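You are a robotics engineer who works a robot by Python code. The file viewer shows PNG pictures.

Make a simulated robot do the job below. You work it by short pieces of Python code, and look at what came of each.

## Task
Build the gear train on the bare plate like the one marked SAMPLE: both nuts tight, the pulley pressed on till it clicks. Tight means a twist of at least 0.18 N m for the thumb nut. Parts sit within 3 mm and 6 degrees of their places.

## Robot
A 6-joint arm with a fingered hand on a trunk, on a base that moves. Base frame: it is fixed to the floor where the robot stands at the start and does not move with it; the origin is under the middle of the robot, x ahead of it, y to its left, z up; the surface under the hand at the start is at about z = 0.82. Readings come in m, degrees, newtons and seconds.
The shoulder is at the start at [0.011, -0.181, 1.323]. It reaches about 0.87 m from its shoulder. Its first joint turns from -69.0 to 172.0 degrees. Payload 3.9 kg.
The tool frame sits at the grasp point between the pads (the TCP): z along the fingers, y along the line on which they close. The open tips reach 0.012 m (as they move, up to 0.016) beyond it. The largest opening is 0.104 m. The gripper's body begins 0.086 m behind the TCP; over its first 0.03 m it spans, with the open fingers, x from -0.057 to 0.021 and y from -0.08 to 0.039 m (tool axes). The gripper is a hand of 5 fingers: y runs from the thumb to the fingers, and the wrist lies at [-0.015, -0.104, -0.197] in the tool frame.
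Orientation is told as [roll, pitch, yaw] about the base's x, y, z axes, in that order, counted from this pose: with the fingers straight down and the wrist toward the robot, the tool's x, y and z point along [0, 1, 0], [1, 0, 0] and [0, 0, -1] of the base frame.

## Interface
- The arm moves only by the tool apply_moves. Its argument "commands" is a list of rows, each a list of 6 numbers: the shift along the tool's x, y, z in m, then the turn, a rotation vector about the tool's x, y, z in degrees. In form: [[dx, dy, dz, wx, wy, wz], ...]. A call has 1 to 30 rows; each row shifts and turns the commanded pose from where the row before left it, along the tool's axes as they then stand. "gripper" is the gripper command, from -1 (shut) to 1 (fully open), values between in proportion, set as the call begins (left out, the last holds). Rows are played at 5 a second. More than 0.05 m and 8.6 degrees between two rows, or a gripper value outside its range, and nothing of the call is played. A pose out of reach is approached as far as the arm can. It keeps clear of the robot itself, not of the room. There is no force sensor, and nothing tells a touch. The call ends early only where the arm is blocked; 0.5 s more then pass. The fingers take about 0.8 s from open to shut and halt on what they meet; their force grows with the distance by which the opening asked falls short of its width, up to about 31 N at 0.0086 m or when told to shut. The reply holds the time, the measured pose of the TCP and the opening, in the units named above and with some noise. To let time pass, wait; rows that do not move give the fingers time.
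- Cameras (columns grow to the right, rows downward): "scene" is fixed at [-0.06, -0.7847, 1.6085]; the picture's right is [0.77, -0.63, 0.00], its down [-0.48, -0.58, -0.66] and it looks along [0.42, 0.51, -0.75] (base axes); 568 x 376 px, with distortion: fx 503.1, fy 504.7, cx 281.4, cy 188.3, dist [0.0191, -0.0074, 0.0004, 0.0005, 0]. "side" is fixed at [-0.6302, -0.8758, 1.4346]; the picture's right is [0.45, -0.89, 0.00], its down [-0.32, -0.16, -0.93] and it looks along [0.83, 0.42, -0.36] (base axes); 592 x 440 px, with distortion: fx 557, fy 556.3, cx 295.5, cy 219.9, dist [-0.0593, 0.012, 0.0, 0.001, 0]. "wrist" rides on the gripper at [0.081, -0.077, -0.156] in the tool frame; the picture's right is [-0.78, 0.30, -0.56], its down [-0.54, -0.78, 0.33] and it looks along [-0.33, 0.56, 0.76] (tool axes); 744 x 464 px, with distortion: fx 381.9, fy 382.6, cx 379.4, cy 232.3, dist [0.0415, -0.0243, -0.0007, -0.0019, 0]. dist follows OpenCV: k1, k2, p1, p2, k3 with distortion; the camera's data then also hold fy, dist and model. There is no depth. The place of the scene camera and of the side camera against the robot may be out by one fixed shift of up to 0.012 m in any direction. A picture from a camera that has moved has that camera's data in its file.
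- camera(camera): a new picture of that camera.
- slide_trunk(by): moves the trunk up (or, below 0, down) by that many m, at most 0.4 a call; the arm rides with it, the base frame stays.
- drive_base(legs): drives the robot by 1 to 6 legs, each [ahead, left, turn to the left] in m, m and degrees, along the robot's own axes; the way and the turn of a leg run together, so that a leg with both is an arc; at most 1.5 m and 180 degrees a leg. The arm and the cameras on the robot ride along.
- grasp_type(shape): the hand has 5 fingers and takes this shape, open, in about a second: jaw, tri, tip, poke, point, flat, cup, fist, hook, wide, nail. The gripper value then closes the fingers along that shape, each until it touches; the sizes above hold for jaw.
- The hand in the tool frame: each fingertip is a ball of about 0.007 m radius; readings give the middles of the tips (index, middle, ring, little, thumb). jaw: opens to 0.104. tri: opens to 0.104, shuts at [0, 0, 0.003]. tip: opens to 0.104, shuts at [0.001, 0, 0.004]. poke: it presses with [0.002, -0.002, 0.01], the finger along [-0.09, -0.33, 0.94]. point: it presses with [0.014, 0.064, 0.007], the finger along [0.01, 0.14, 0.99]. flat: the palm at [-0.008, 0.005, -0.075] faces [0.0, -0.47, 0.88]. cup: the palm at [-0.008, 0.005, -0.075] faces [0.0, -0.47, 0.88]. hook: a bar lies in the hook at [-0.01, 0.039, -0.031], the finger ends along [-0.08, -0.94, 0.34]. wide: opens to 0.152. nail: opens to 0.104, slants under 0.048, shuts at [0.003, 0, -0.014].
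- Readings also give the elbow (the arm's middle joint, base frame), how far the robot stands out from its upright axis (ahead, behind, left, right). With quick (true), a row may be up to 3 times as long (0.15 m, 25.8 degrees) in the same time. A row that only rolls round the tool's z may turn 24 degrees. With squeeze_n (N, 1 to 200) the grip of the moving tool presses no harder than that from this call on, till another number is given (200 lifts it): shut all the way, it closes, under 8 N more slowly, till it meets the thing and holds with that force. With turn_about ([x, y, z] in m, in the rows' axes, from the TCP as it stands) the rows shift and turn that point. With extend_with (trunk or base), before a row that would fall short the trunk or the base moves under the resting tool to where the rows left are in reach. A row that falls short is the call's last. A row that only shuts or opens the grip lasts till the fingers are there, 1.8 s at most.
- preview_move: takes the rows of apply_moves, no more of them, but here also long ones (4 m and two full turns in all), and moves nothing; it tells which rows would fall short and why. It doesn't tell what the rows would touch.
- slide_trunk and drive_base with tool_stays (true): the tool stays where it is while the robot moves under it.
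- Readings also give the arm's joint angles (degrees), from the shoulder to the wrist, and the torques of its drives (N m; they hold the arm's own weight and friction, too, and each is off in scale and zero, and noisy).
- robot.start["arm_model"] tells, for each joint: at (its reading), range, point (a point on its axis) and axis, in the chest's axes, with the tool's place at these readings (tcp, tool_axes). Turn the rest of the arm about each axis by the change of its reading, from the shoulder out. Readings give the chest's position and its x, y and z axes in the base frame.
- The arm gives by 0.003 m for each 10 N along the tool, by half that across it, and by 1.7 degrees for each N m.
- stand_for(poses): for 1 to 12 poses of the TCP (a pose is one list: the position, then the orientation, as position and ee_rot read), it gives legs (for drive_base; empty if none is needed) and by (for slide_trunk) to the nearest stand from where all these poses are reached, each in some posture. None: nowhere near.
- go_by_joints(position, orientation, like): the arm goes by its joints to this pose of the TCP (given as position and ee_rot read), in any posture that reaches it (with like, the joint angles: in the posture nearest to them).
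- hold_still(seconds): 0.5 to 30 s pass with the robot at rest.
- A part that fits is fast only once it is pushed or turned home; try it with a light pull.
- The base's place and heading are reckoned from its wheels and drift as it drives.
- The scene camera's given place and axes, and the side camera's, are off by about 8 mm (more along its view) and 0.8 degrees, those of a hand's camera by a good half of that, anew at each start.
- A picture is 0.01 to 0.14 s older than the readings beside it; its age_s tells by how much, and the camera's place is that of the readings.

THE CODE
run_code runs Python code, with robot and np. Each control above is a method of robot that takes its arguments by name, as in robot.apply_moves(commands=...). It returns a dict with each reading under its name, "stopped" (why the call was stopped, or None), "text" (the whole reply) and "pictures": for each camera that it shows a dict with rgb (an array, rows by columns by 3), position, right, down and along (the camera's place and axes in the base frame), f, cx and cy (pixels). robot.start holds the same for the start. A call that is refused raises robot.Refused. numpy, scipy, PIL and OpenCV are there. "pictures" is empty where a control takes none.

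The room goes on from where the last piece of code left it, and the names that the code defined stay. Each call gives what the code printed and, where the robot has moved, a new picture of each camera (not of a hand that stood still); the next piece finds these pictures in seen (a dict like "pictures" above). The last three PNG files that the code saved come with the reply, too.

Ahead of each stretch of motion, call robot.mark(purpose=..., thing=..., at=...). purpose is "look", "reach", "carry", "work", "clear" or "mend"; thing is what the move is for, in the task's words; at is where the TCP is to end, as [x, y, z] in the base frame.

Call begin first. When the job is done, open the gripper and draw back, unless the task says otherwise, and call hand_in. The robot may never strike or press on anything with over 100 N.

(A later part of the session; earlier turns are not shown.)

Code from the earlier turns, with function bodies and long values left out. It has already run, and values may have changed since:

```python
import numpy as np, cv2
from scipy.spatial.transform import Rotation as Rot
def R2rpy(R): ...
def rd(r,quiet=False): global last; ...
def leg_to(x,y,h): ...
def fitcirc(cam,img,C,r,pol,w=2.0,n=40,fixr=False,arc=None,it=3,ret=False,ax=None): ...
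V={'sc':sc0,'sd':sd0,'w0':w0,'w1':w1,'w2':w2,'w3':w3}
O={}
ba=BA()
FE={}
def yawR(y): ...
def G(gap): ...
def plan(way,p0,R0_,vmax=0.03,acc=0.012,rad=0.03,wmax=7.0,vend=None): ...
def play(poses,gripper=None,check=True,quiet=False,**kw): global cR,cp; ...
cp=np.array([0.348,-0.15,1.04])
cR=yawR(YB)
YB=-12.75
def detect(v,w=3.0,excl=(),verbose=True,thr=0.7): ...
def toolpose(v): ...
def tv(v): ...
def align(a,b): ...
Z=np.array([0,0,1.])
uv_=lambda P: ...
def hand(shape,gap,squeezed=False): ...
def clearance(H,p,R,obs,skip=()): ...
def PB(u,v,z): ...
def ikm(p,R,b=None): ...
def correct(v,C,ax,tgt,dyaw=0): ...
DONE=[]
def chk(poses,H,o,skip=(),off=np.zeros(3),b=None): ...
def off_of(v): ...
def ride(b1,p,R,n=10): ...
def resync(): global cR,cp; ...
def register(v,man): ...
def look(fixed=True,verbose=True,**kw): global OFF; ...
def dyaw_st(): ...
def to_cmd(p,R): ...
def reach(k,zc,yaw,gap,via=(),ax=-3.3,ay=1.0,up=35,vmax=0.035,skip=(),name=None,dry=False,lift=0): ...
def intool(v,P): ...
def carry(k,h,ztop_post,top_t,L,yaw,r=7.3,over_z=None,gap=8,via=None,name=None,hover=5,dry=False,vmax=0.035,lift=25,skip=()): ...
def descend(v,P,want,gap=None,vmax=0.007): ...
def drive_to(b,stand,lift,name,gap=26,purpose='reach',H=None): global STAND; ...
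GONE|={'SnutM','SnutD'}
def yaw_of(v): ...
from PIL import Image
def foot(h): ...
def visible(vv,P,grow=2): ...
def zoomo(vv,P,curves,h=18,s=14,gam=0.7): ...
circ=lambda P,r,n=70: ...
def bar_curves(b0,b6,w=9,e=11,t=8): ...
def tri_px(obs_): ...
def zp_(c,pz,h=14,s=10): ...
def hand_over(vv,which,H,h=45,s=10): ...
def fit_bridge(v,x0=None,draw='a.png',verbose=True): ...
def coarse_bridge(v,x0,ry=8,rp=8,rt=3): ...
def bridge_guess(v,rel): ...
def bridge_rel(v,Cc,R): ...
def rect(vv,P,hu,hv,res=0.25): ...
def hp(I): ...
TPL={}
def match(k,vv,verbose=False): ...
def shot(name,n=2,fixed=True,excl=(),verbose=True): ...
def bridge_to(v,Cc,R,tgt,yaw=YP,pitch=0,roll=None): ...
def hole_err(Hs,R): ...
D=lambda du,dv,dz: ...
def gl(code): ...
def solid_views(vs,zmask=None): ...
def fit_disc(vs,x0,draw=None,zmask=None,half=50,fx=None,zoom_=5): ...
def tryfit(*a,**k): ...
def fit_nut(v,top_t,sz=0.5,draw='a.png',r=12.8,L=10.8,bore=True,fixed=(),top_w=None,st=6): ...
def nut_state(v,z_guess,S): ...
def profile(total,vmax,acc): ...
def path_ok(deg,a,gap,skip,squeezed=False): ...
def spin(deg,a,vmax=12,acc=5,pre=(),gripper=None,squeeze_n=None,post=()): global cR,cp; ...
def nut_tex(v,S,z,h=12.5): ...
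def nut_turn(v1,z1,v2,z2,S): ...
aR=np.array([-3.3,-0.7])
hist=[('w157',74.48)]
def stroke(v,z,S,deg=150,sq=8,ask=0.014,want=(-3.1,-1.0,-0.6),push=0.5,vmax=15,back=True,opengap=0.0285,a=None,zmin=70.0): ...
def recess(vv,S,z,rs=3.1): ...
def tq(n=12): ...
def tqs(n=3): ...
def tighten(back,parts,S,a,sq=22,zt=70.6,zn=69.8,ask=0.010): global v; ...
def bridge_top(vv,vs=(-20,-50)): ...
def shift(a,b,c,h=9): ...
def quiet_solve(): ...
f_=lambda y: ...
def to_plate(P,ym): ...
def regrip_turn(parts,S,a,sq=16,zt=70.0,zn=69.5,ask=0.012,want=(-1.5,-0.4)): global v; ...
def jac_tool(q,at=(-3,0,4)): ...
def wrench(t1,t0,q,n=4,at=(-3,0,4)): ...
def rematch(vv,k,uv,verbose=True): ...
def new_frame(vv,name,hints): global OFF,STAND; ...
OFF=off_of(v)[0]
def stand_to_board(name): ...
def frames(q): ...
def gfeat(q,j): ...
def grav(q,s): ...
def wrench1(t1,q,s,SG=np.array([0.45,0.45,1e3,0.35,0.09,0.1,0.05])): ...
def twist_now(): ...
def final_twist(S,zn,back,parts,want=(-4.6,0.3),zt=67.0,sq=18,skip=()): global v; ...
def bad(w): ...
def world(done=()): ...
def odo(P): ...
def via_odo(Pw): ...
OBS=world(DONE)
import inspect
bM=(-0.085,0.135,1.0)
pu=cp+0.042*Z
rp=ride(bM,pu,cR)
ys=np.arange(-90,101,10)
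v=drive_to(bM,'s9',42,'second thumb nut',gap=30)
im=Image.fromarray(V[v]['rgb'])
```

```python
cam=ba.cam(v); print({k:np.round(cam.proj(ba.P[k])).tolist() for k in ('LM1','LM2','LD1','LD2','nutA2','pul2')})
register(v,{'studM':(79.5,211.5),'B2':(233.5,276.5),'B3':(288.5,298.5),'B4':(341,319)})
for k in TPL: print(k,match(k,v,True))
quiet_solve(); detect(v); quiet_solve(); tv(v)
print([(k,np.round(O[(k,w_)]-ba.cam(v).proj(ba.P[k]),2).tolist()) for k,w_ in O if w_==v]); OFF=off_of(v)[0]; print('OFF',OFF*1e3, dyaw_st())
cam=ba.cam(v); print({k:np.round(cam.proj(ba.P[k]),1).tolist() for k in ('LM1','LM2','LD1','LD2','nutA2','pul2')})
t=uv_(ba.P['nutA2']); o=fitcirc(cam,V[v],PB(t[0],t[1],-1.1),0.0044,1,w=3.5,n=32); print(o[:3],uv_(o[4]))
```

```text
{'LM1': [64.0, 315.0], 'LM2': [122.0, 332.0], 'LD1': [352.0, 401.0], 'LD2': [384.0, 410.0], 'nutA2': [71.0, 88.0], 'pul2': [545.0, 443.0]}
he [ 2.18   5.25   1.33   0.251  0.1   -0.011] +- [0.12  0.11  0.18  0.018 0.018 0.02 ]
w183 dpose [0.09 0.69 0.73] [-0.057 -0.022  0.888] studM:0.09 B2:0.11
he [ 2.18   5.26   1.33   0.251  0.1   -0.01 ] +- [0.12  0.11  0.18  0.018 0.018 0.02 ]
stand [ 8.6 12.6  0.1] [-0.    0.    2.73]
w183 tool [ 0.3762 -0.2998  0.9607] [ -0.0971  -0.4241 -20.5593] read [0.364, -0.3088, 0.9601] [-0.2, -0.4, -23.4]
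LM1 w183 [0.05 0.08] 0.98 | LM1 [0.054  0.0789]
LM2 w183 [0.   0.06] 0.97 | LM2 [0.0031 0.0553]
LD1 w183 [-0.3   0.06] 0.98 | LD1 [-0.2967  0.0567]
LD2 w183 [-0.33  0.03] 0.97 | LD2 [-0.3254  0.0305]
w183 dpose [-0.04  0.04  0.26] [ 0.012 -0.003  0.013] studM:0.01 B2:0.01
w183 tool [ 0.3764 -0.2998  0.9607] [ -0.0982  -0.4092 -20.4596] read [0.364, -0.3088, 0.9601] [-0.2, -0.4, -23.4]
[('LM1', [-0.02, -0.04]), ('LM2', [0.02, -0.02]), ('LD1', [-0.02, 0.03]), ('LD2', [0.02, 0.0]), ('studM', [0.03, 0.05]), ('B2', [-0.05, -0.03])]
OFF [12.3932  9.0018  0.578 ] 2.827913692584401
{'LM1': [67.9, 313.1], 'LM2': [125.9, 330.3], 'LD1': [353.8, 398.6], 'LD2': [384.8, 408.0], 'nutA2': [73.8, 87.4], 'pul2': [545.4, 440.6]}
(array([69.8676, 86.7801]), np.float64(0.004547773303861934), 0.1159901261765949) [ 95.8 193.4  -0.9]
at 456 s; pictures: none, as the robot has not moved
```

```python
ba.P['nutA2']=PB(95.8,193.4,-1.1); OBS=world(DONE)
SM=uv_(ba.P['studM']); print(SM)
ys=np.arange(-90,101,10)
print('     ',' '.join('%3d'%y for y in ys))
for nm,P,zs in (('studM',ba.P['studM'],(66,)),('studM',ba.P['studM'],(75,)),('studM',ba.P['studM'],(95,)),('nutA',ba.P['nutA2'],(0,60)),('pul',ba.P['pul2'],(0,60)),('drum',ba.P['drum'],(80,120))):
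    t=uv_(P); row=[]
    for y in ys:
        row.append(min(float(ikm(*to_cmd(PB(t[0],t[1],z),yawR(YB+y)))[0]) for z in zs))
    print('%-5s'%nm,' '.join('%3d'%m for m in row))
print(yaw_of(v))
for y in (30,40,50):
    reach('nutA2',10,y,32,via=[PB(75,150,100)],ax=-3.5,ay=0.8,skip=('nutA',),dry=True)
print(hist[-12:])
```

```text
[ -1.1 136.9  68.1]
      -90 -80 -70 -60 -50 -40 -30 -20 -10   0  10  20  30  40  50  60  70  80  90 100
studM   5   9   9   7   7   8  10  13  17  22  28  34  37  38  38  35  30  24  17  11
studM   4   8   9   8   8   8  10  13  18  23  29  35  36  37  37  34  29  23  17  10
studM   1   6  10   9   9   9  12  15  19  25  31  32  33  35  35  32  27  22  15   8
nutA  -50   7   7   8   9  10  12  15  17  20  24  27  31  34  36  34  30  15 -50 -50
pul    31  36  38  35  31  26  21  18   2  -6  20 -50 -50 -50 -50 -50 -50 -50 -50 -50
drum    1   5   9  13  19  25  32  33  26  18  11   9  15  22  29  33  34  23  14   5
-7.709579614870705
rows 14 clear (34.5, 'ring', 'drum') at 0 ik min 31 at 13
not moved
rows 15 clear (34.3, 'ring', 'drum') at 0 ik min 33 at 0
not moved
rows 16 clear (34.1, 'ring', 'drum') at 0 ik min 33 at 0
not moved
[('w157', 74.48), ('w159', np.float64(73.69999999999847)), ('w160', np.float64(73.27999999999686)), ('w161', np.float64(72.73999999999528)), ('w162', np.float64(72.29999999999367)), ('w163', np.float64(71.83999999999493)), ('w164', np.float64(71.73999999999624)), ('w165', np.float64(70.60000000000122)), ('w168', np.float64(70.26000000000124)), ('w172', np.float64(69.88000000000126)), ('w175', np.float64(68.14000000000101))]
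at 456 s; pictures: none, as the robot has not moved
```

```python
ok=reach('nutA2',10,50,32,via=[PB(75,150,100)],ax=-3.5,ay=0.8,skip=('nutA',),name='second thumb nut')
v=look()
cam=ba.cam(v); o=fitcirc(cam,V[v],ba.P['nutA2'],0.0045,1,w=3.5,n=32); print(o[:3],uv_(o[4]), intool(v,o[4]))
im=Image.fromarray(V[v]['rgb']); im.resize((im.width*2,im.height*2),Image.BICUBIC).save('a.png')
```

```text
rows 16 clear (34.1, 'ring', 'drum') at 0 ik min 33 at 0
t 460.0 p [0.5057, -0.1551, 0.8655] e [0.1, 0.2, 34.3] err mm [2.7 0.6 0.3] gap 0.0326 q [32.0, 15.5, 0.0, 67.1, 37.0, -71.2, -41.5] tq [14.11, 4.99, -0.04, 7.87, -0.24, 0.54, 0.03]
no features
w184 tool [ 0.5086 -0.1378  0.8644] [ 0.2078  0.2723 37.2333] read [0.5057, -0.1551, 0.8655] [0.1, 0.2, 34.3]
off [ 5.7 17.9 -0.8] features 0
(array([362.4007, 307.2732]), np.float64(0.004576518443312417), 0.12481205017652981) [ 93.  193.7  -0.9] [-2.4 -2.9 13.1]
at 460 s; pictures: scene, wrist, side, a.png
```

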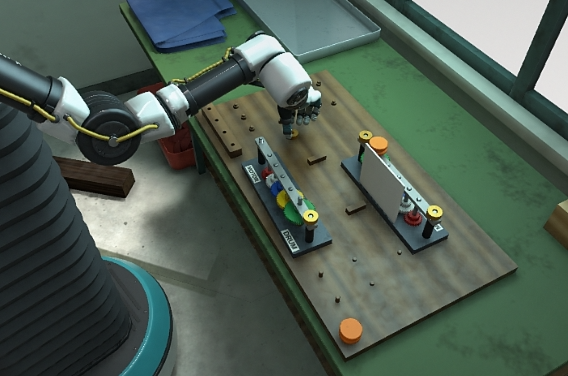

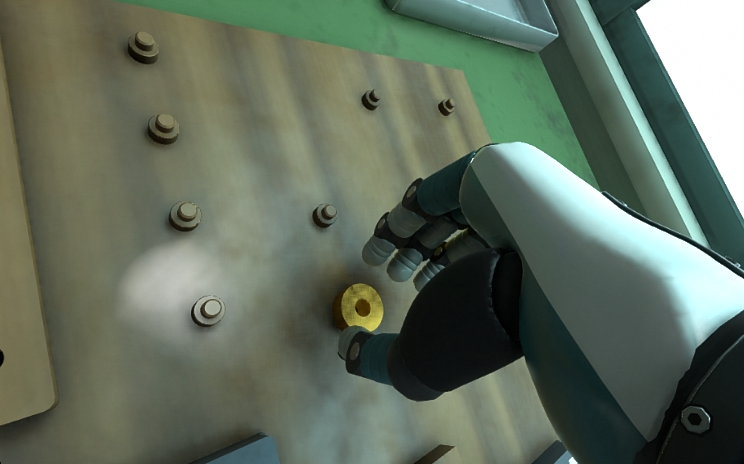

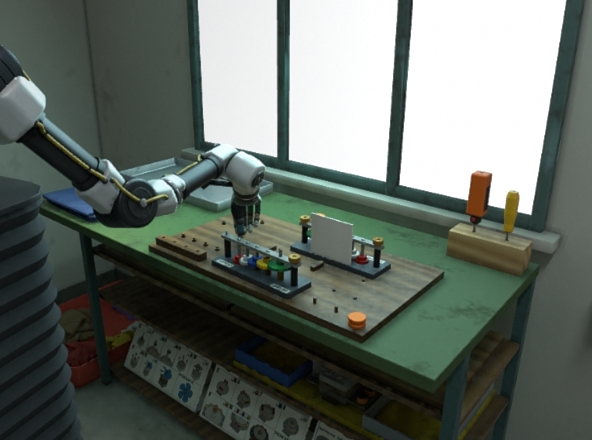

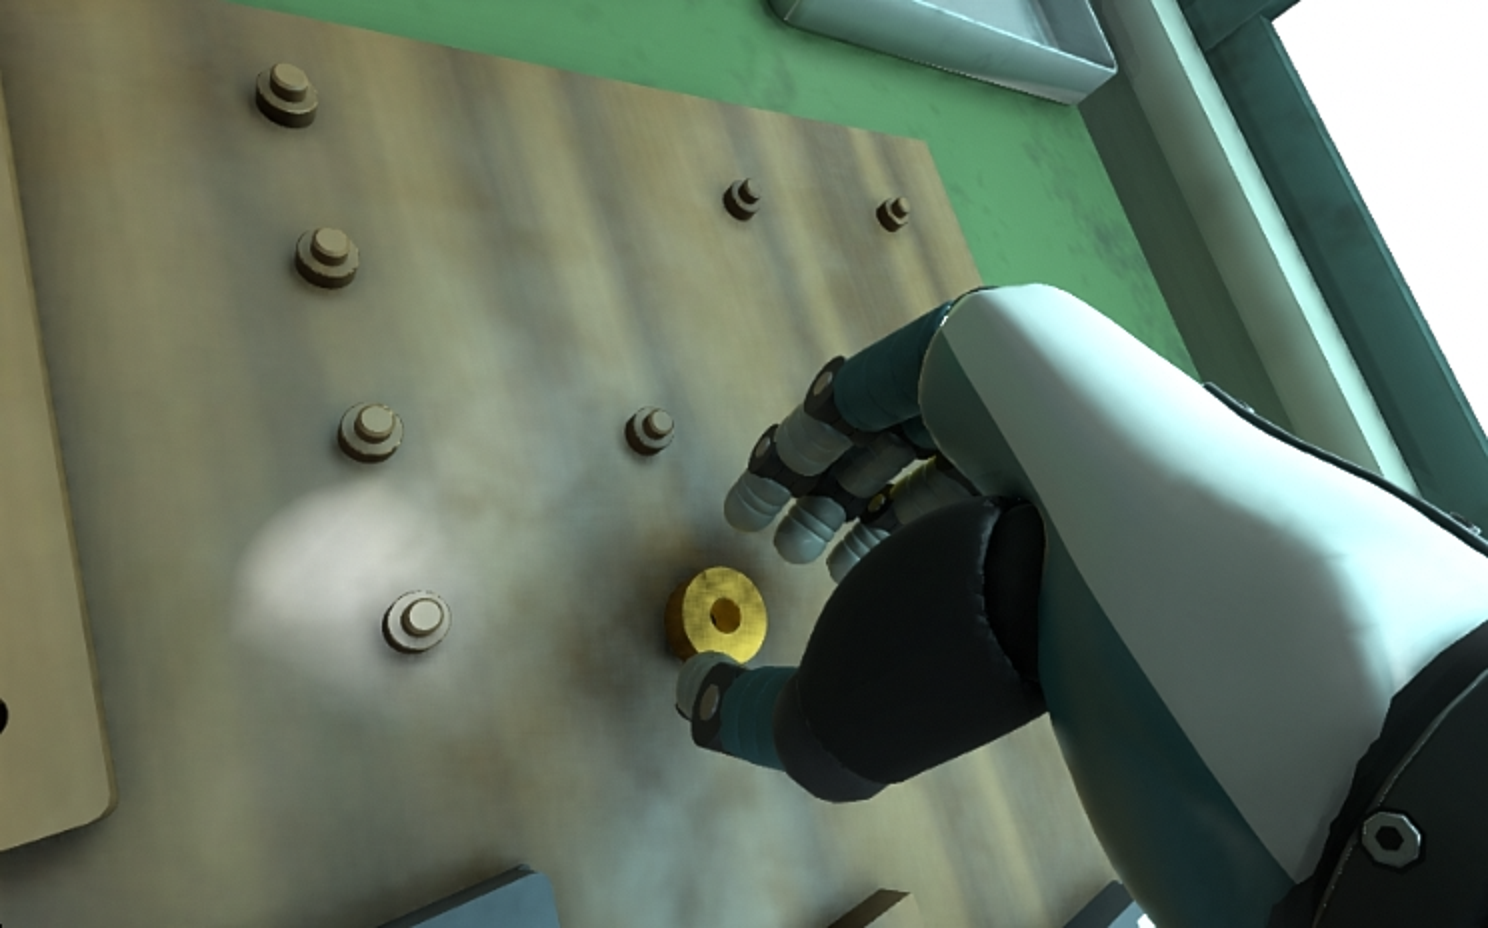

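```python
Pn=o[4]
T_,ax_=fit_nut(v,intool(v,Pn),sz=3,L=10,r=12.75,draw='a.png')
print(uv_(T_), intool(v,T_))
o2=fitcirc(cam,V[v],Pn,0.01275,-1,w=2.5,n=48); print(o2[:3] if o2 else None)
```

```text
nut top [ 93.23 193.65  -1.43  -1.23  -0.03] +- [0.37 0.06 0.56 0.57 0.57] res 0.17 bore 4.57 in tool [-2.6 -2.8 13.4]
[ 93.2 193.6  -1.2] [-2.6 -2.8 13.4]
(array([362.4887, 307.1874]), np.float64(0.012644264642985657), 0.17725424127868605)
at 460 s; pictures: a.png
```

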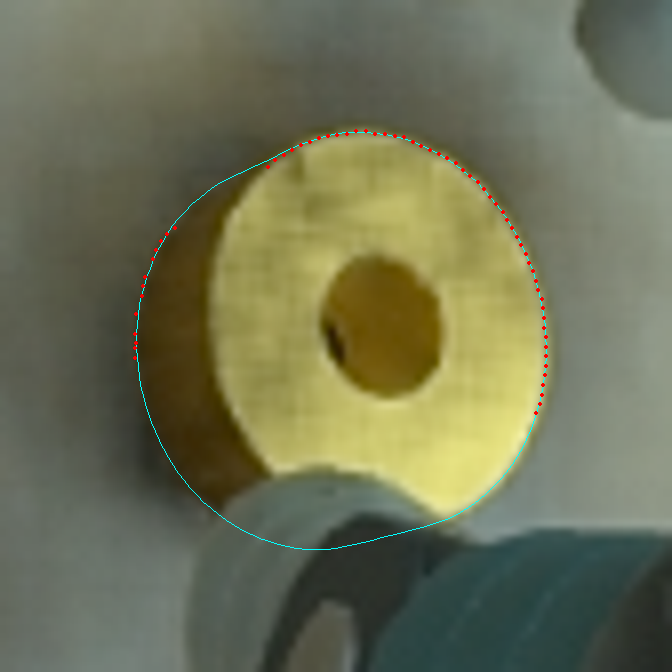

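```python
Pn=T_
robot.mark(purpose='reach',thing='second thumb nut',at=[float(x) for x in cp-0.0135*Z])
r=descend(v,Pn,(-3,-0.2,-0.2))
v=look(verbose=False)
T_,ax_=fit_nut(v,(-3,-0.2,-0.2),sz=1.0,L=10,r=12.75,draw='a.png'); print(last['fingertips'], last['joint torques'])
```

```text
t 461.3 p [0.5018, -0.1556, 0.8509] e [0.2, 0.2, 34.3] err mm [ 1.2  1.2 -0.7] gap 0.0326 q [31.6, 15.4, 0.0, 65.2, 37.4, -69.3, -42.8] tq [14.06, 4.55, -0.03, 7.43, -0.28, 0.48, -0.05]
no features
w185 tool [ 0.5063 -0.1398  0.8517] [ 0.13    0.2501 37.1128] read [0.5018, -0.1556, 0.8509] [0.2, 0.2, 34.3]
off [ 5.7 17.   0.1] features 0
nut top [ 93.52 192.89  -0.21  -1.31  -0.72] +- [0.26 0.05 0.37 0.51 0.52] res 0.37 bore 4.62 in tool [-3.  -0.1 -0.6]
[[0.0062, 0.0225, 0.0046], [-0.0104, 0.0228, 0.0042], [-0.0276, 0.024, -0.0003], [-0.0435, 0.0249, -0.0117], [-0.0001, -0.0241, 0.0035]] [14.06, 4.55, -0.03, 7.43, -0.28, 0.48, -0.05]
at 461 s; pictures: scene, wrist, side, a.png
```

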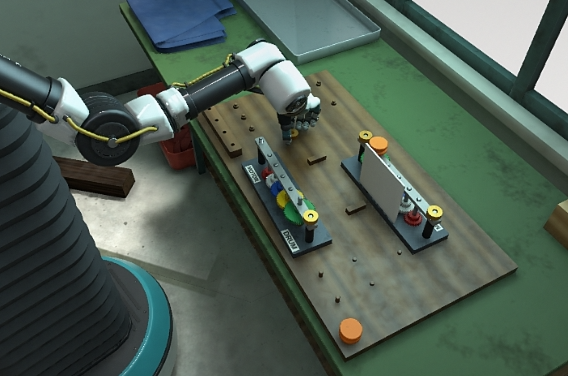

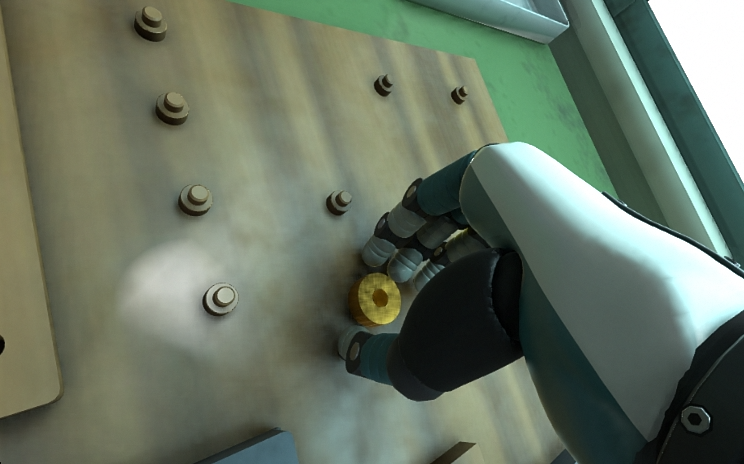

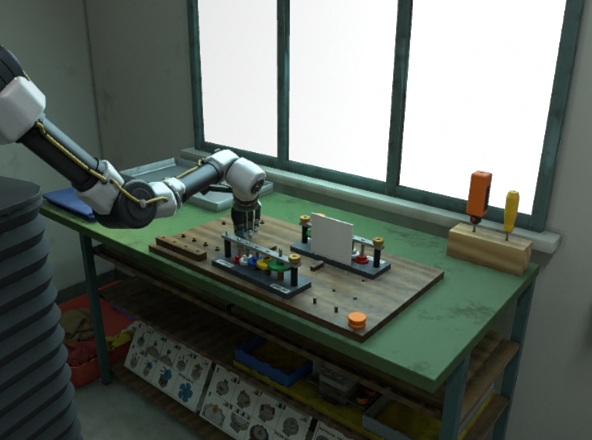

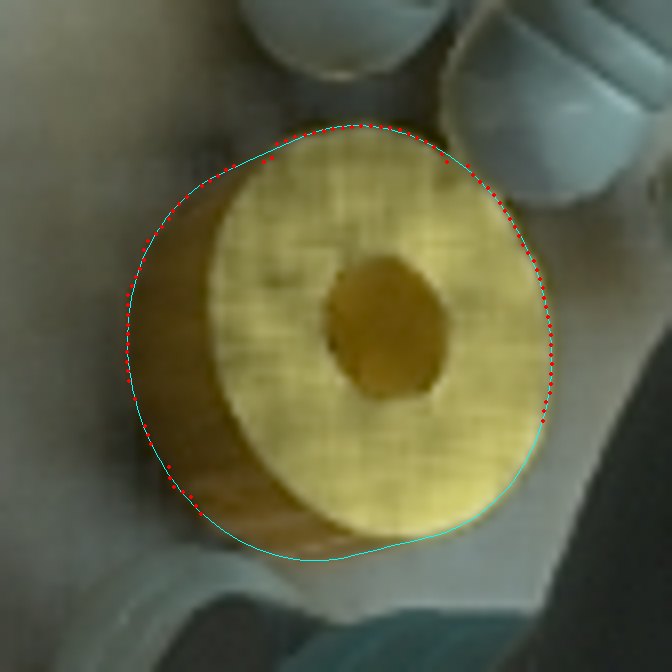

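```python
robot.mark(purpose='reach',thing='second thumb nut',at=[float(x) for x in cp])
r=play([(cp,cR)]*4,gripper=G(0.014),squeeze_n=7)
v=look(verbose=False)
T_,ax_=fit_nut(v,(-2.8,-1,-0.6),sz=0.6,L=10,r=12.75,draw='a.png'); print(last['fingertips'], last['finger_gap'])
ttN=intool(v,T_)
carry('nutA','studM',68,ttN,14,88,r=13,gap=19,via=[PB(88,188,55),PB(60,170,92),PB(10,142,96)],dry=True,name='second thumb nut')
```

```text
t 462.8 p [0.5016, -0.1557, 0.8508] e [0.1, 0.2, 34.3] err mm [ 1.   1.1 -0.8] gap 0.02 q [31.6, 15.4, 0.0, 65.2, 37.4, -69.3, -42.8] tq [14.9, 4.51, -0.18, 7.58, -0.25, 0.48, 0.09]
no features
w186 tool [ 0.5061 -0.1399  0.8516] [ 0.1154  0.2612 37.115 ] read [0.5016, -0.1557, 0.8508] [0.1, 0.2, 34.3]
off [ 5.5 16.9 -0. ] features 0
nut top [ 93.1  192.84  -0.13  -0.73  -0.71] +- [0.25 0.05 0.34 0.49 0.5 ] res 0.36 bore 4.6 in tool [-2.8 -0.2 -0.8]
[[0.0067, 0.0161, 0.0044], [-0.0112, 0.017, 0.0043], [-0.0267, 0.0124, -0.0011], [-0.0419, 0.0131, -0.0121], [0.0004, -0.0182, 0.003]] 0.02
Traceback (most recent call last):
  File "code274", line 6, in <module>
    carry('nutA','studM',68,ttN,14,88,r=13,gap=19,via=[PB(88,188,55),PB(60,170,92),PB(10,142,96)],dry=True,name='second thumb nut')
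    ~~~~~^^^^^^^^^^^^^^^^^^^^^^^^^^^^^^^^^^^^^^^^^^^^^^^^^^^^^^^^^^^^^^^^^^^^^^^^^^^^^^^^^^^^^^^^^^^^^^^^^^^^^^^^^^^^^^^^^^^^^^^^^^
  File "code111", line 12, in carry
    else: way+=[(to_cmd(p,Rp)[0],sl(t_).as_matrix()) for p,t_ in via]
                                                         ^^^^
ValueError: too many values to unpack (expected 2)
at 463 s; pictures: scene, wrist, side, a.png
```

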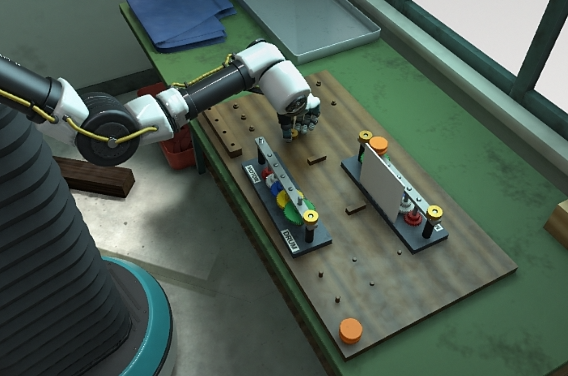

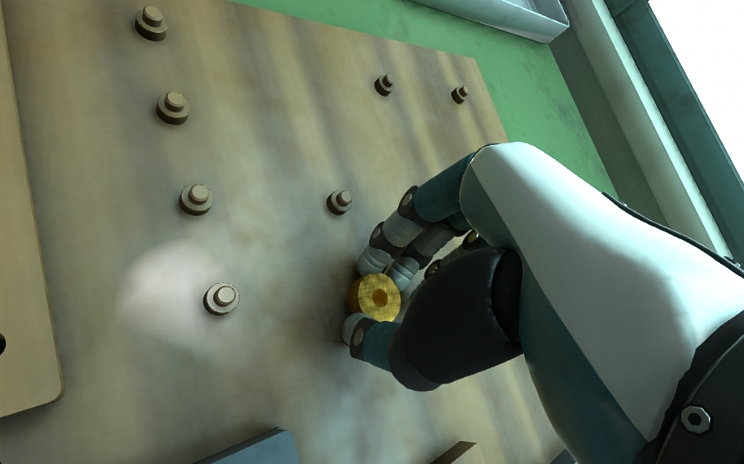

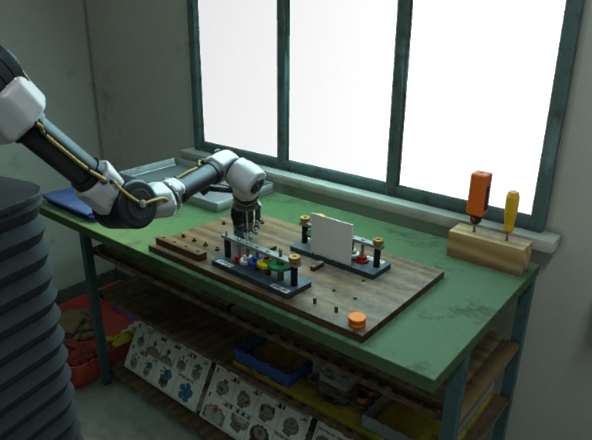

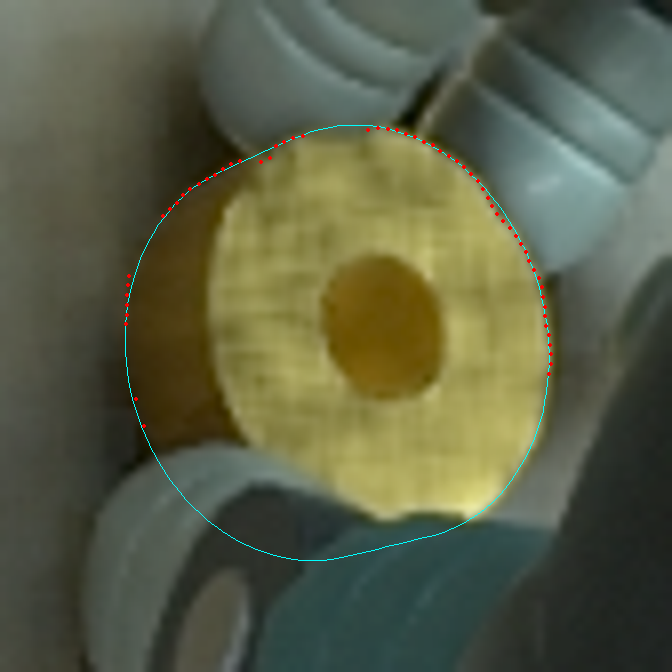

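```python
OFF=off_of(v)[0]
ok=carry('nutA','studM',68,ttN,14,88,r=13,gap=19,via=[(PB(88,188,60),0.2),(PB(55,168,95),0.6),(PB(10,142,96),1.0)],name='second thumb nut',skip=('nutA2',))
v=look()
T_,ax_=fit_nut(v,ttN,sz=0.6,L=10,r=12.75,draw='a.png'); print(last['fingertips'], last['finger_gap'], yaw_of(v))
im=Image.fromarray(V[v]['rgb']); im.resize((im.width*2,im.height*2),Image.BICUBIC).save('b.png')
```

```text
rows 11 clear (16.5, 'part', 'bridge') at 10 ik min 17 at 8
t 465.7 p [0.395, -0.1868, 0.9395] e [-0.2, 0.1, 72.5] err mm [ 1.3 -0.   0.8] gap 0.0173 q [23.6, 32.3, 0.0, 88.9, 67.2, -97.6, -62.7] tq [11.23, 8.94, 0.25, 6.33, 0.19, 0.32, 0.02]
w187 dpose [ 0.25 -0.    0.11] [-0.006 -0.004  0.013] B2:0.00
w187 tool [ 0.4017 -0.176   0.9392] [-0.1761  0.0419 75.1917] read [0.395, -0.1868, 0.9395] [-0.2, 0.1, 72.5]
off [ 8.  10.8  0.6] features 3
nut top [  0.12 136.05  87.28  -0.25  -2.07] +- [0.17 0.18 0.35 0.45 0.58] res 0.39 bore 4.4 in tool [-2.9 -0.4 -0.5]
[[0.0067, 0.0161, 0.0044], [-0.0112, 0.017, 0.0043], [-0.0274, 0.0108, 0.0003], [-0.0419, 0.0131, -0.0121], [0.0004, -0.0182, 0.003]] 0.0173 87.94170317075381
at 466 s; pictures: scene, wrist, side, a.png, b.png
```

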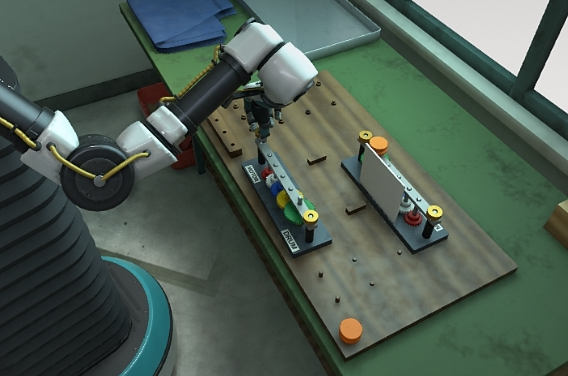

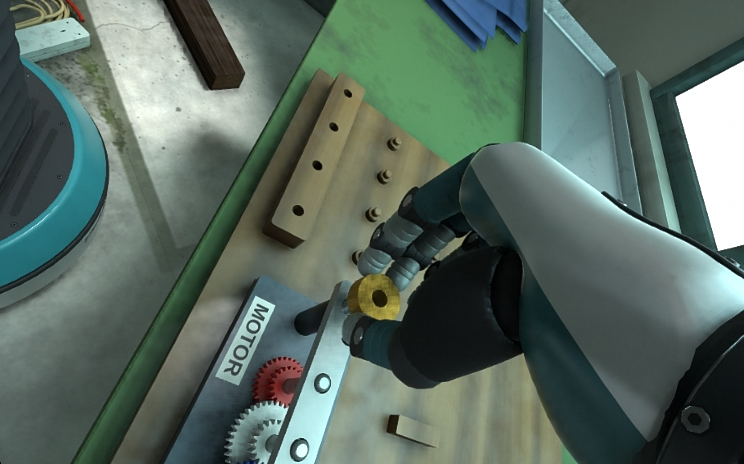

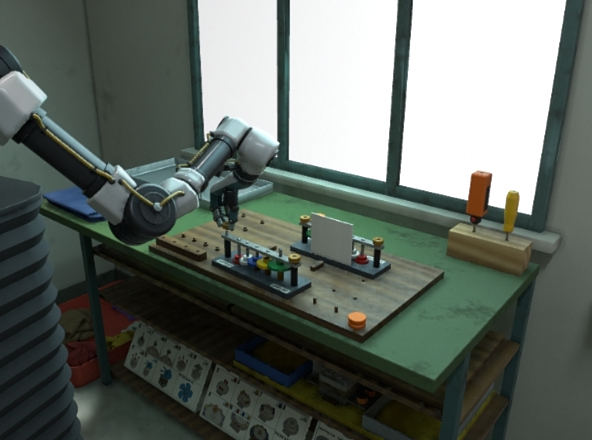

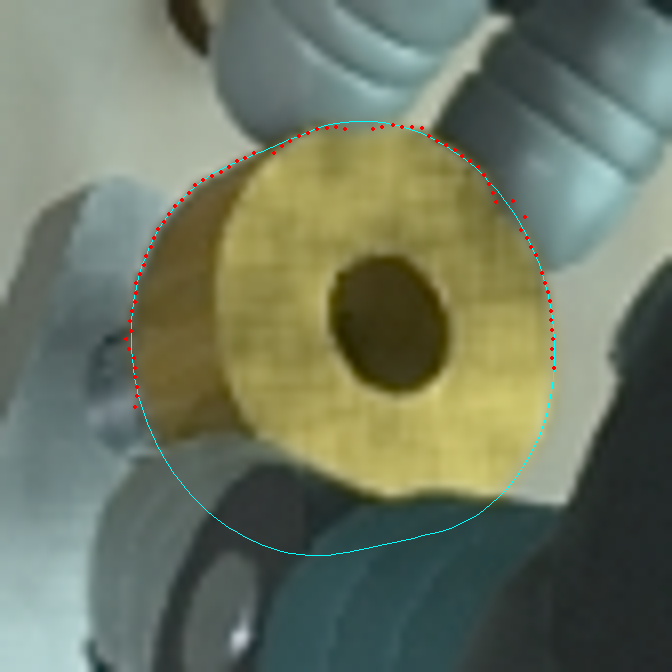

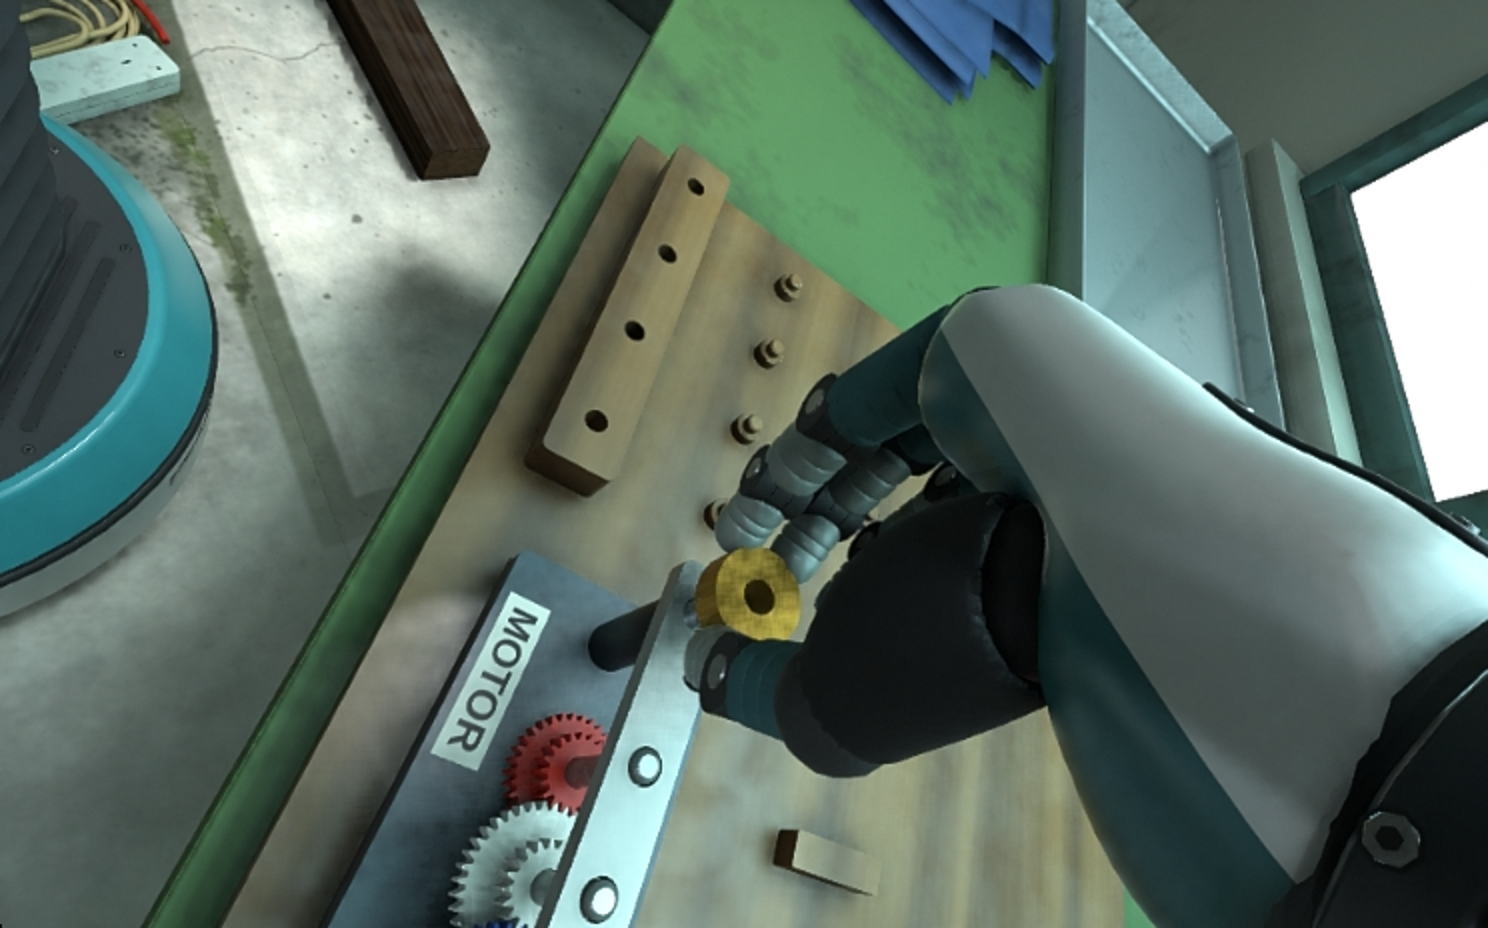

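```python
SM=uv_(ba.P['studM']); print(SM)
ttN=intool(v,T_)
pa,Ra=correct(v,T_,Z+(ax_-Z)*0.4,PB(SM[0],SM[1],84.0))
pb=pa-(84.0-73.6)*1e-3*Z
robot.mark(purpose='carry',thing='second thumb nut',at=[float(x) for x in pb])
r=play(plan([(pa,Ra)],cp,cR,vmax=0.0035,acc=0.005)+plan([(pb,Ra)],pa,Ra,vmax=0.003,acc=0.005))
v=look(verbose=False)
T_,ax_=fit_nut(v,ttN,sz=1.0,L=10,r=12.75,draw='a.png'); print(last['fingertips'], last['finger_gap'], yaw_of(v))
z=nut_state(v,74.7,SM); twist_now()
```

```text
[ -1.1 136.9  68.1]
t 467.3 p [0.393, -0.1867, 0.9252] e [0.2, 0.8, 72.4] err mm [ 0.3 -1.   0.2] gap 0.0191 q [23.6, 30.9, 0.0, 87.4, 64.9, -97.7, -63.8] tq [11.16, 5.99, 0.37, 5.74, 0.47, 0.7, -0.03]
no features
w188 tool [ 0.4003 -0.1749  0.927 ] [ 0.2169  0.8401 75.1472] read [0.393, -0.1867, 0.9252] [0.2, 0.8, 72.4]
off [ 7.7 10.8  2. ] features 2
nut top [ -1.12 136.69  74.93  -0.09  -2.4 ] +- [0.18 0.19 0.38 0.5  0.56] res 0.38 bore 4.46 in tool [-3.2 -0.5 -0.4]
[[0.0063, 0.0151, 0.0036], [-0.0112, 0.017, 0.0043], [-0.0274, 0.0108, 0.0003], [-0.0419, 0.0131, -0.0121], [0.0004, -0.0182, 0.003]] 0.0191 87.89715573753163
w188 bore px [379.58 298.57] r 4.48 rms 0.20 z 74.70 miss 0.23 px in tool [-3.2 -0.3 -0.2] tool z 74.70 lag 2.02
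   F [-1.   3.1  4.3] twist 0.05 tips [[6.3, 15.1, 3.6], [-11.2, 17.0, 4.3], [0.4, -18.2, 3.0]]
at 467 s; pictures: scene, wrist, side, a.png
```

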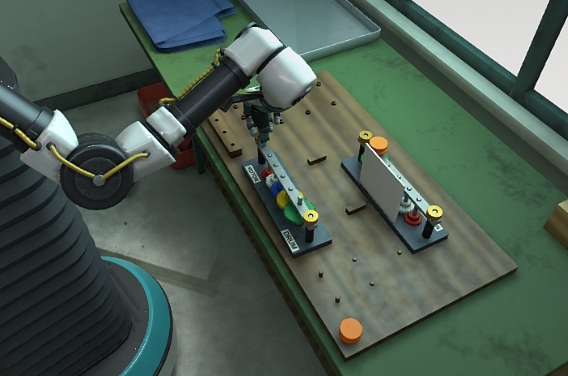

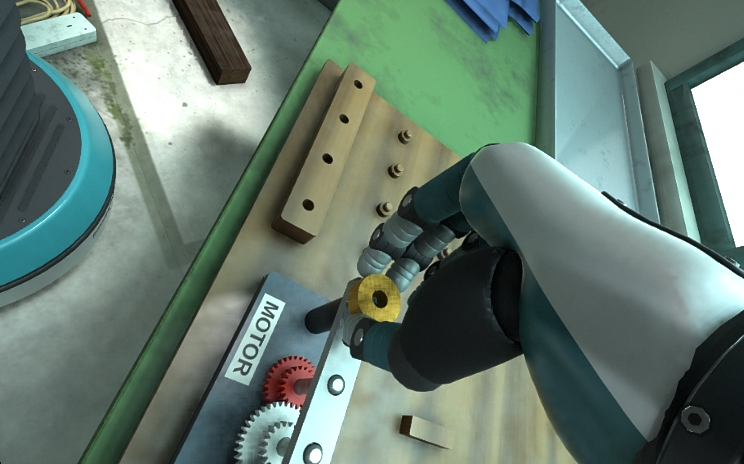

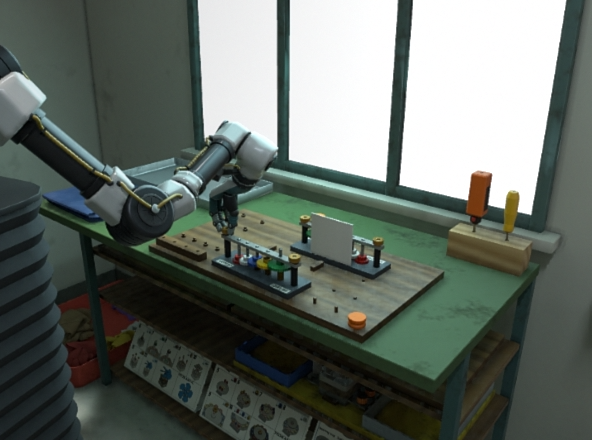

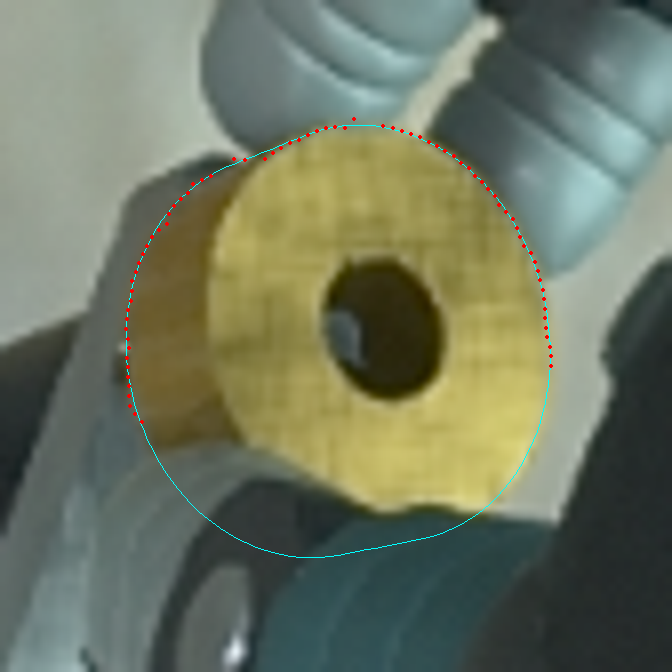

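```python
def spin(deg,a,vmax=12,acc=5,pre=(),gripper=None,squeeze_n=None,post=(),lean=None):
    global cp,cR
    a=np.array([a[0],a[1],0])*1e-3; rows=[[float(t)*1e-3 for t in s]+[0.,0.,0.] for s in pre]
    if lean is not None: rows[0][3:]=[float(t) for t in lean]
    rows+=[[0,0,0,0,0,float(w)] for w in profile(deg,vmax,acc)] if deg else []
    rows+=[[float(t)*1e-3 for t in s]+[0.,0.,0.] for s in post]
    kw=dict(commands=rows,turn_about=[float(t) for t in a])
    if gripper is not None: kw['gripper']=gripper
    if squeeze_n is not None: kw['squeeze_n']=squeeze_n
    r=robot.apply_moves(**kw); rd(r,True)
    if r['stopped']: print('STOPPED',r['stopped']); resync(); return r
    for w in rows:
        c_=cp+cR@a+cR@np.array(w[:3]); cR=cR@Rot.from_rotvec(w[3:],degrees=True).as_matrix(); cp=c_-cR@a
    e=np.array(last['position'])-cp; ye=(last['ee_rot'][2]-R2rpy(cR)[2]+180)%360-180
    print('t %.1f rows %d yaw %.1f yaw err %.2f err'%(last['time_s'],len(rows),last['ee_rot'][2]-YB,ye),np.round(e*1e3,1),'gap',last['finger_gap'],'tq',last['joint torques'][4:])
    return r
lean=Rot.from_matrix(cR.T@align(cR[:,2],-Z)@cR).as_rotvec(degrees=True); print(lean, (cR@Rot.from_rotvec(lean,degrees=True).as_matrix())[:,2], (toolpose(v)[1]@Rot.from_rotvec(lean,degrees=True).as_matrix())[:,2])
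OFF=off_of(v)[0]*np.array([1,1,0])
print(path_ok(160,aR,19,('studM','nutA','nutA2','nutM'),True)); print(path_ok(160,aR,28.5,('studM','nutA','nutA2','nutM')))
rows=[[0,0,0,0,0,float(w)] for w in profile(160,15,5)]
print(robot.preview_move(commands=rows)['text'][:600])
```

```text
[-0.8327 -0.0284  0.    ] [-0. -0. -1.] [-0.0032  0.0007 -1.    ]
rows 16 clear (5.5, 'middle', 'bridge') at 0 ik min 8 at 13
(5.504372934740988, 7.721019606549398)
rows 16 clear (5.9, 'thumb', 'bridge') at 13 ik min 8 at 13
(5.931549937574741, 7.721019606549398)
every row is in reach
fingertips at the last pose, as now bent (base frame): [[0.401, -0.2, 0.921], [0.384, -0.203, 0.921], [0.368, -0.197, 0.925], [0.353, -0.2, 0.937], [0.394, -0.167, 0.922]]
at 467 s; pictures: scene, wrist, side
```

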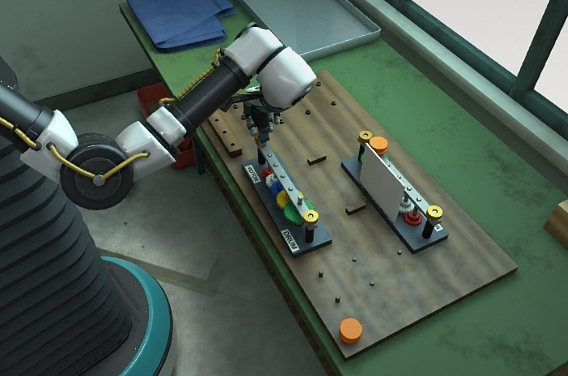

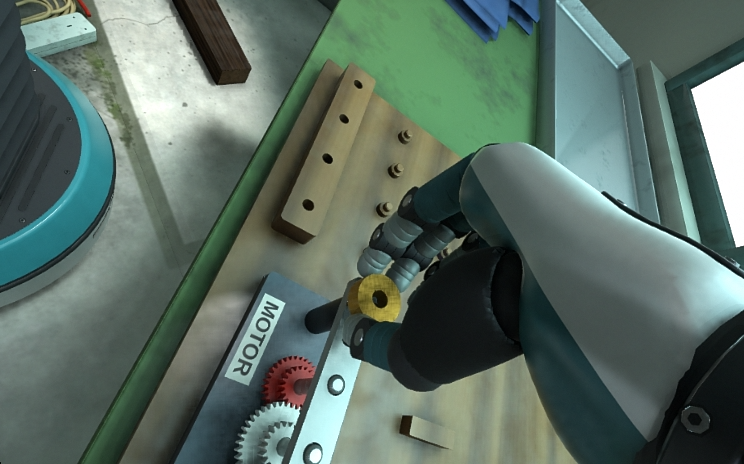

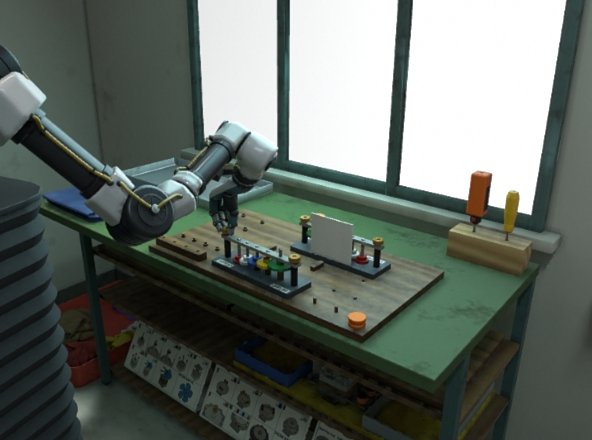

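```python
a_=np.array([aR[0],aR[1],0])*1e-3
for w in range(0,171,10):
    R_=cR@Rot.from_rotvec([0,0,w],degrees=True).as_matrix(); m,q=ikm(cp+cR@a_-R_@a_,R_); print(88-w,round(float(m),1),np.round(q,1))
print([ (j['range']) for j in robot.start['arm_model']['joints']] if 'joints' in robot.start['arm_model'] else robot.start['arm_model'])
```

```text
88 18.3 [ 22.3  31.   87.9  65.3 -96.7 -64. ]
78 24.7 [ 18.3  32.3  92.9  63.6 -90.3 -53.8]
68 30.3 [ 14.7  32.8  97.4  59.9 -84.7 -43.4]
58 34.6 [ 11.5  32.4 101.3  54.2 -80.4 -32.8]
48 37.4 [  9.1  30.9 104.5  46.7 -77.6 -22.4]
38 37.2 [  7.4  28.4 106.8  38.  -76.4 -12.3]
28 35.8 [  6.5  24.9 108.2  28.5 -76.5  -3.1]
18 32.3 [  6.4  20.9 108.8  18.8 -77.4   5.3]
8 26.2 [  6.9  16.6 108.4   9.  -78.8  13.1]
-2 20.6 [  7.8  12.5 107.1  -0.5 -80.4  20.6]
-12 15.8 [  9.1   8.7 105.2  -9.4 -82.   28.2]
-22 12.1 [ 10.8   5.5 102.5 -17.5 -84.   36.1]
-32 9.5 [ 12.7   2.9  99.3 -24.6 -86.4  44.3]
-42 8.1 [ 14.9   0.9  95.6 -30.5 -89.5  52.9]
-52 7.7 [ 17.4  -0.4  91.5 -35.1 -93.1  61.6]
-62 8.3 [ 20.1  -1.2  87.  -38.3 -97.3  70.5]
-72 9.8 [  23.    -1.6   82.3  -40.  -101.7   79.4]
-82 8.6 [  26.1   -1.6   77.4  -40.3 -106.4   88.5]
{'at': [-43.39, 128.71, 0.0, 96.49, 85.36, -7.44, 43.67], 'range': [[-66.0, 170.0], [-23.0, 147.0], [0.0, 0.0], [2.0, 144.0], [-164.0, 164.0], [-115.0, 115.0], [-172.0, 172.0]], 'point': [[0.0387, -0.1064, 0.0015], [0.0387, -0.1761, 0.0018], [0.0813, -0.2534, 0.0472], [0.2024, -0.4339, 0.1328], [0.283, -0.4487, 0.0729], [0.4559, -0.4756, -0.0522], [0.4892, -0.4759, -0.096]], 'axis': [[0.0, -1.0, 0.0039], [-0.7274, 0.0027, 0.6862], [0.0, 0.0, 0.0], [0.5355, 0.6275, 0.5652], [0.6742, 0.0854, -0.7336], [0.5503, -0.7206, 0.4218], [0.6048, -0.0044, -0.7964]], 'slides': [False, False, False, False, False,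 False, False], 'tcp': [0.5611, -0.4617, -0.2492], 'tool_axes': [[-0.0006, 1.0, -0.0059], [1.0, 0.0006, 0.0037], [0.0037, -0.0059, -1.0]]}
at 467 s; pictures: none, as the robot has not moved
```

```python
hist=[(v,z)]
robot.mark(purpose='work',thing='second thumb nut',at=[float(t) for t in cp])
r=spin(160,aR,vmax=15,acc=5,pre=[(0,0,0)],lean=lean); twist_now()
v1=look(fixed=False,verbose=False); z1=nut_state(v1,74.3,SM)
print(last['fingertips'])
im=Image.fromarray(V[v1]['rgb']); im.resize((im.width*2,im.height*2),Image.BICUBIC).save('a.png')
```

```text
t 470.7 rows 14 yaw -75.0 yaw err -0.22 err [2.3 0.  0.1] gap 0.0191 tq [-1.15, -0.06, -0.08]
   F [-1.5  2.8  3.6] twist -0.06 tips [[6.3, 15.1, 3.6], [-11.2, 17.0, 4.3], [1.2, -18.0, 2.7]]
no features
w189 tool [ 0.4048 -0.1751  0.926 ] [  0.12     0.1684 -85.0851] read [0.4012, -0.1879, 0.9251] [0.1, 0.1, -87.8]
off [ 5.9 12.8  1. ] features 0
w189 bore px [379.71 297.68] r 4.51 rms 0.33 z 74.56 miss 3.64 px in tool [-1.5  0.8 -1. ] tool z 73.70 lag 1.01
[[0.0063, 0.0151, 0.0036], [-0.0112, 0.017, 0.0043], [-0.0274, 0.0108, 0.0003], [-0.0419, 0.0131, -0.0121], [0.0012, -0.018, 0.0027]]
at 471 s; pictures: scene, wrist, side, a.png
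```

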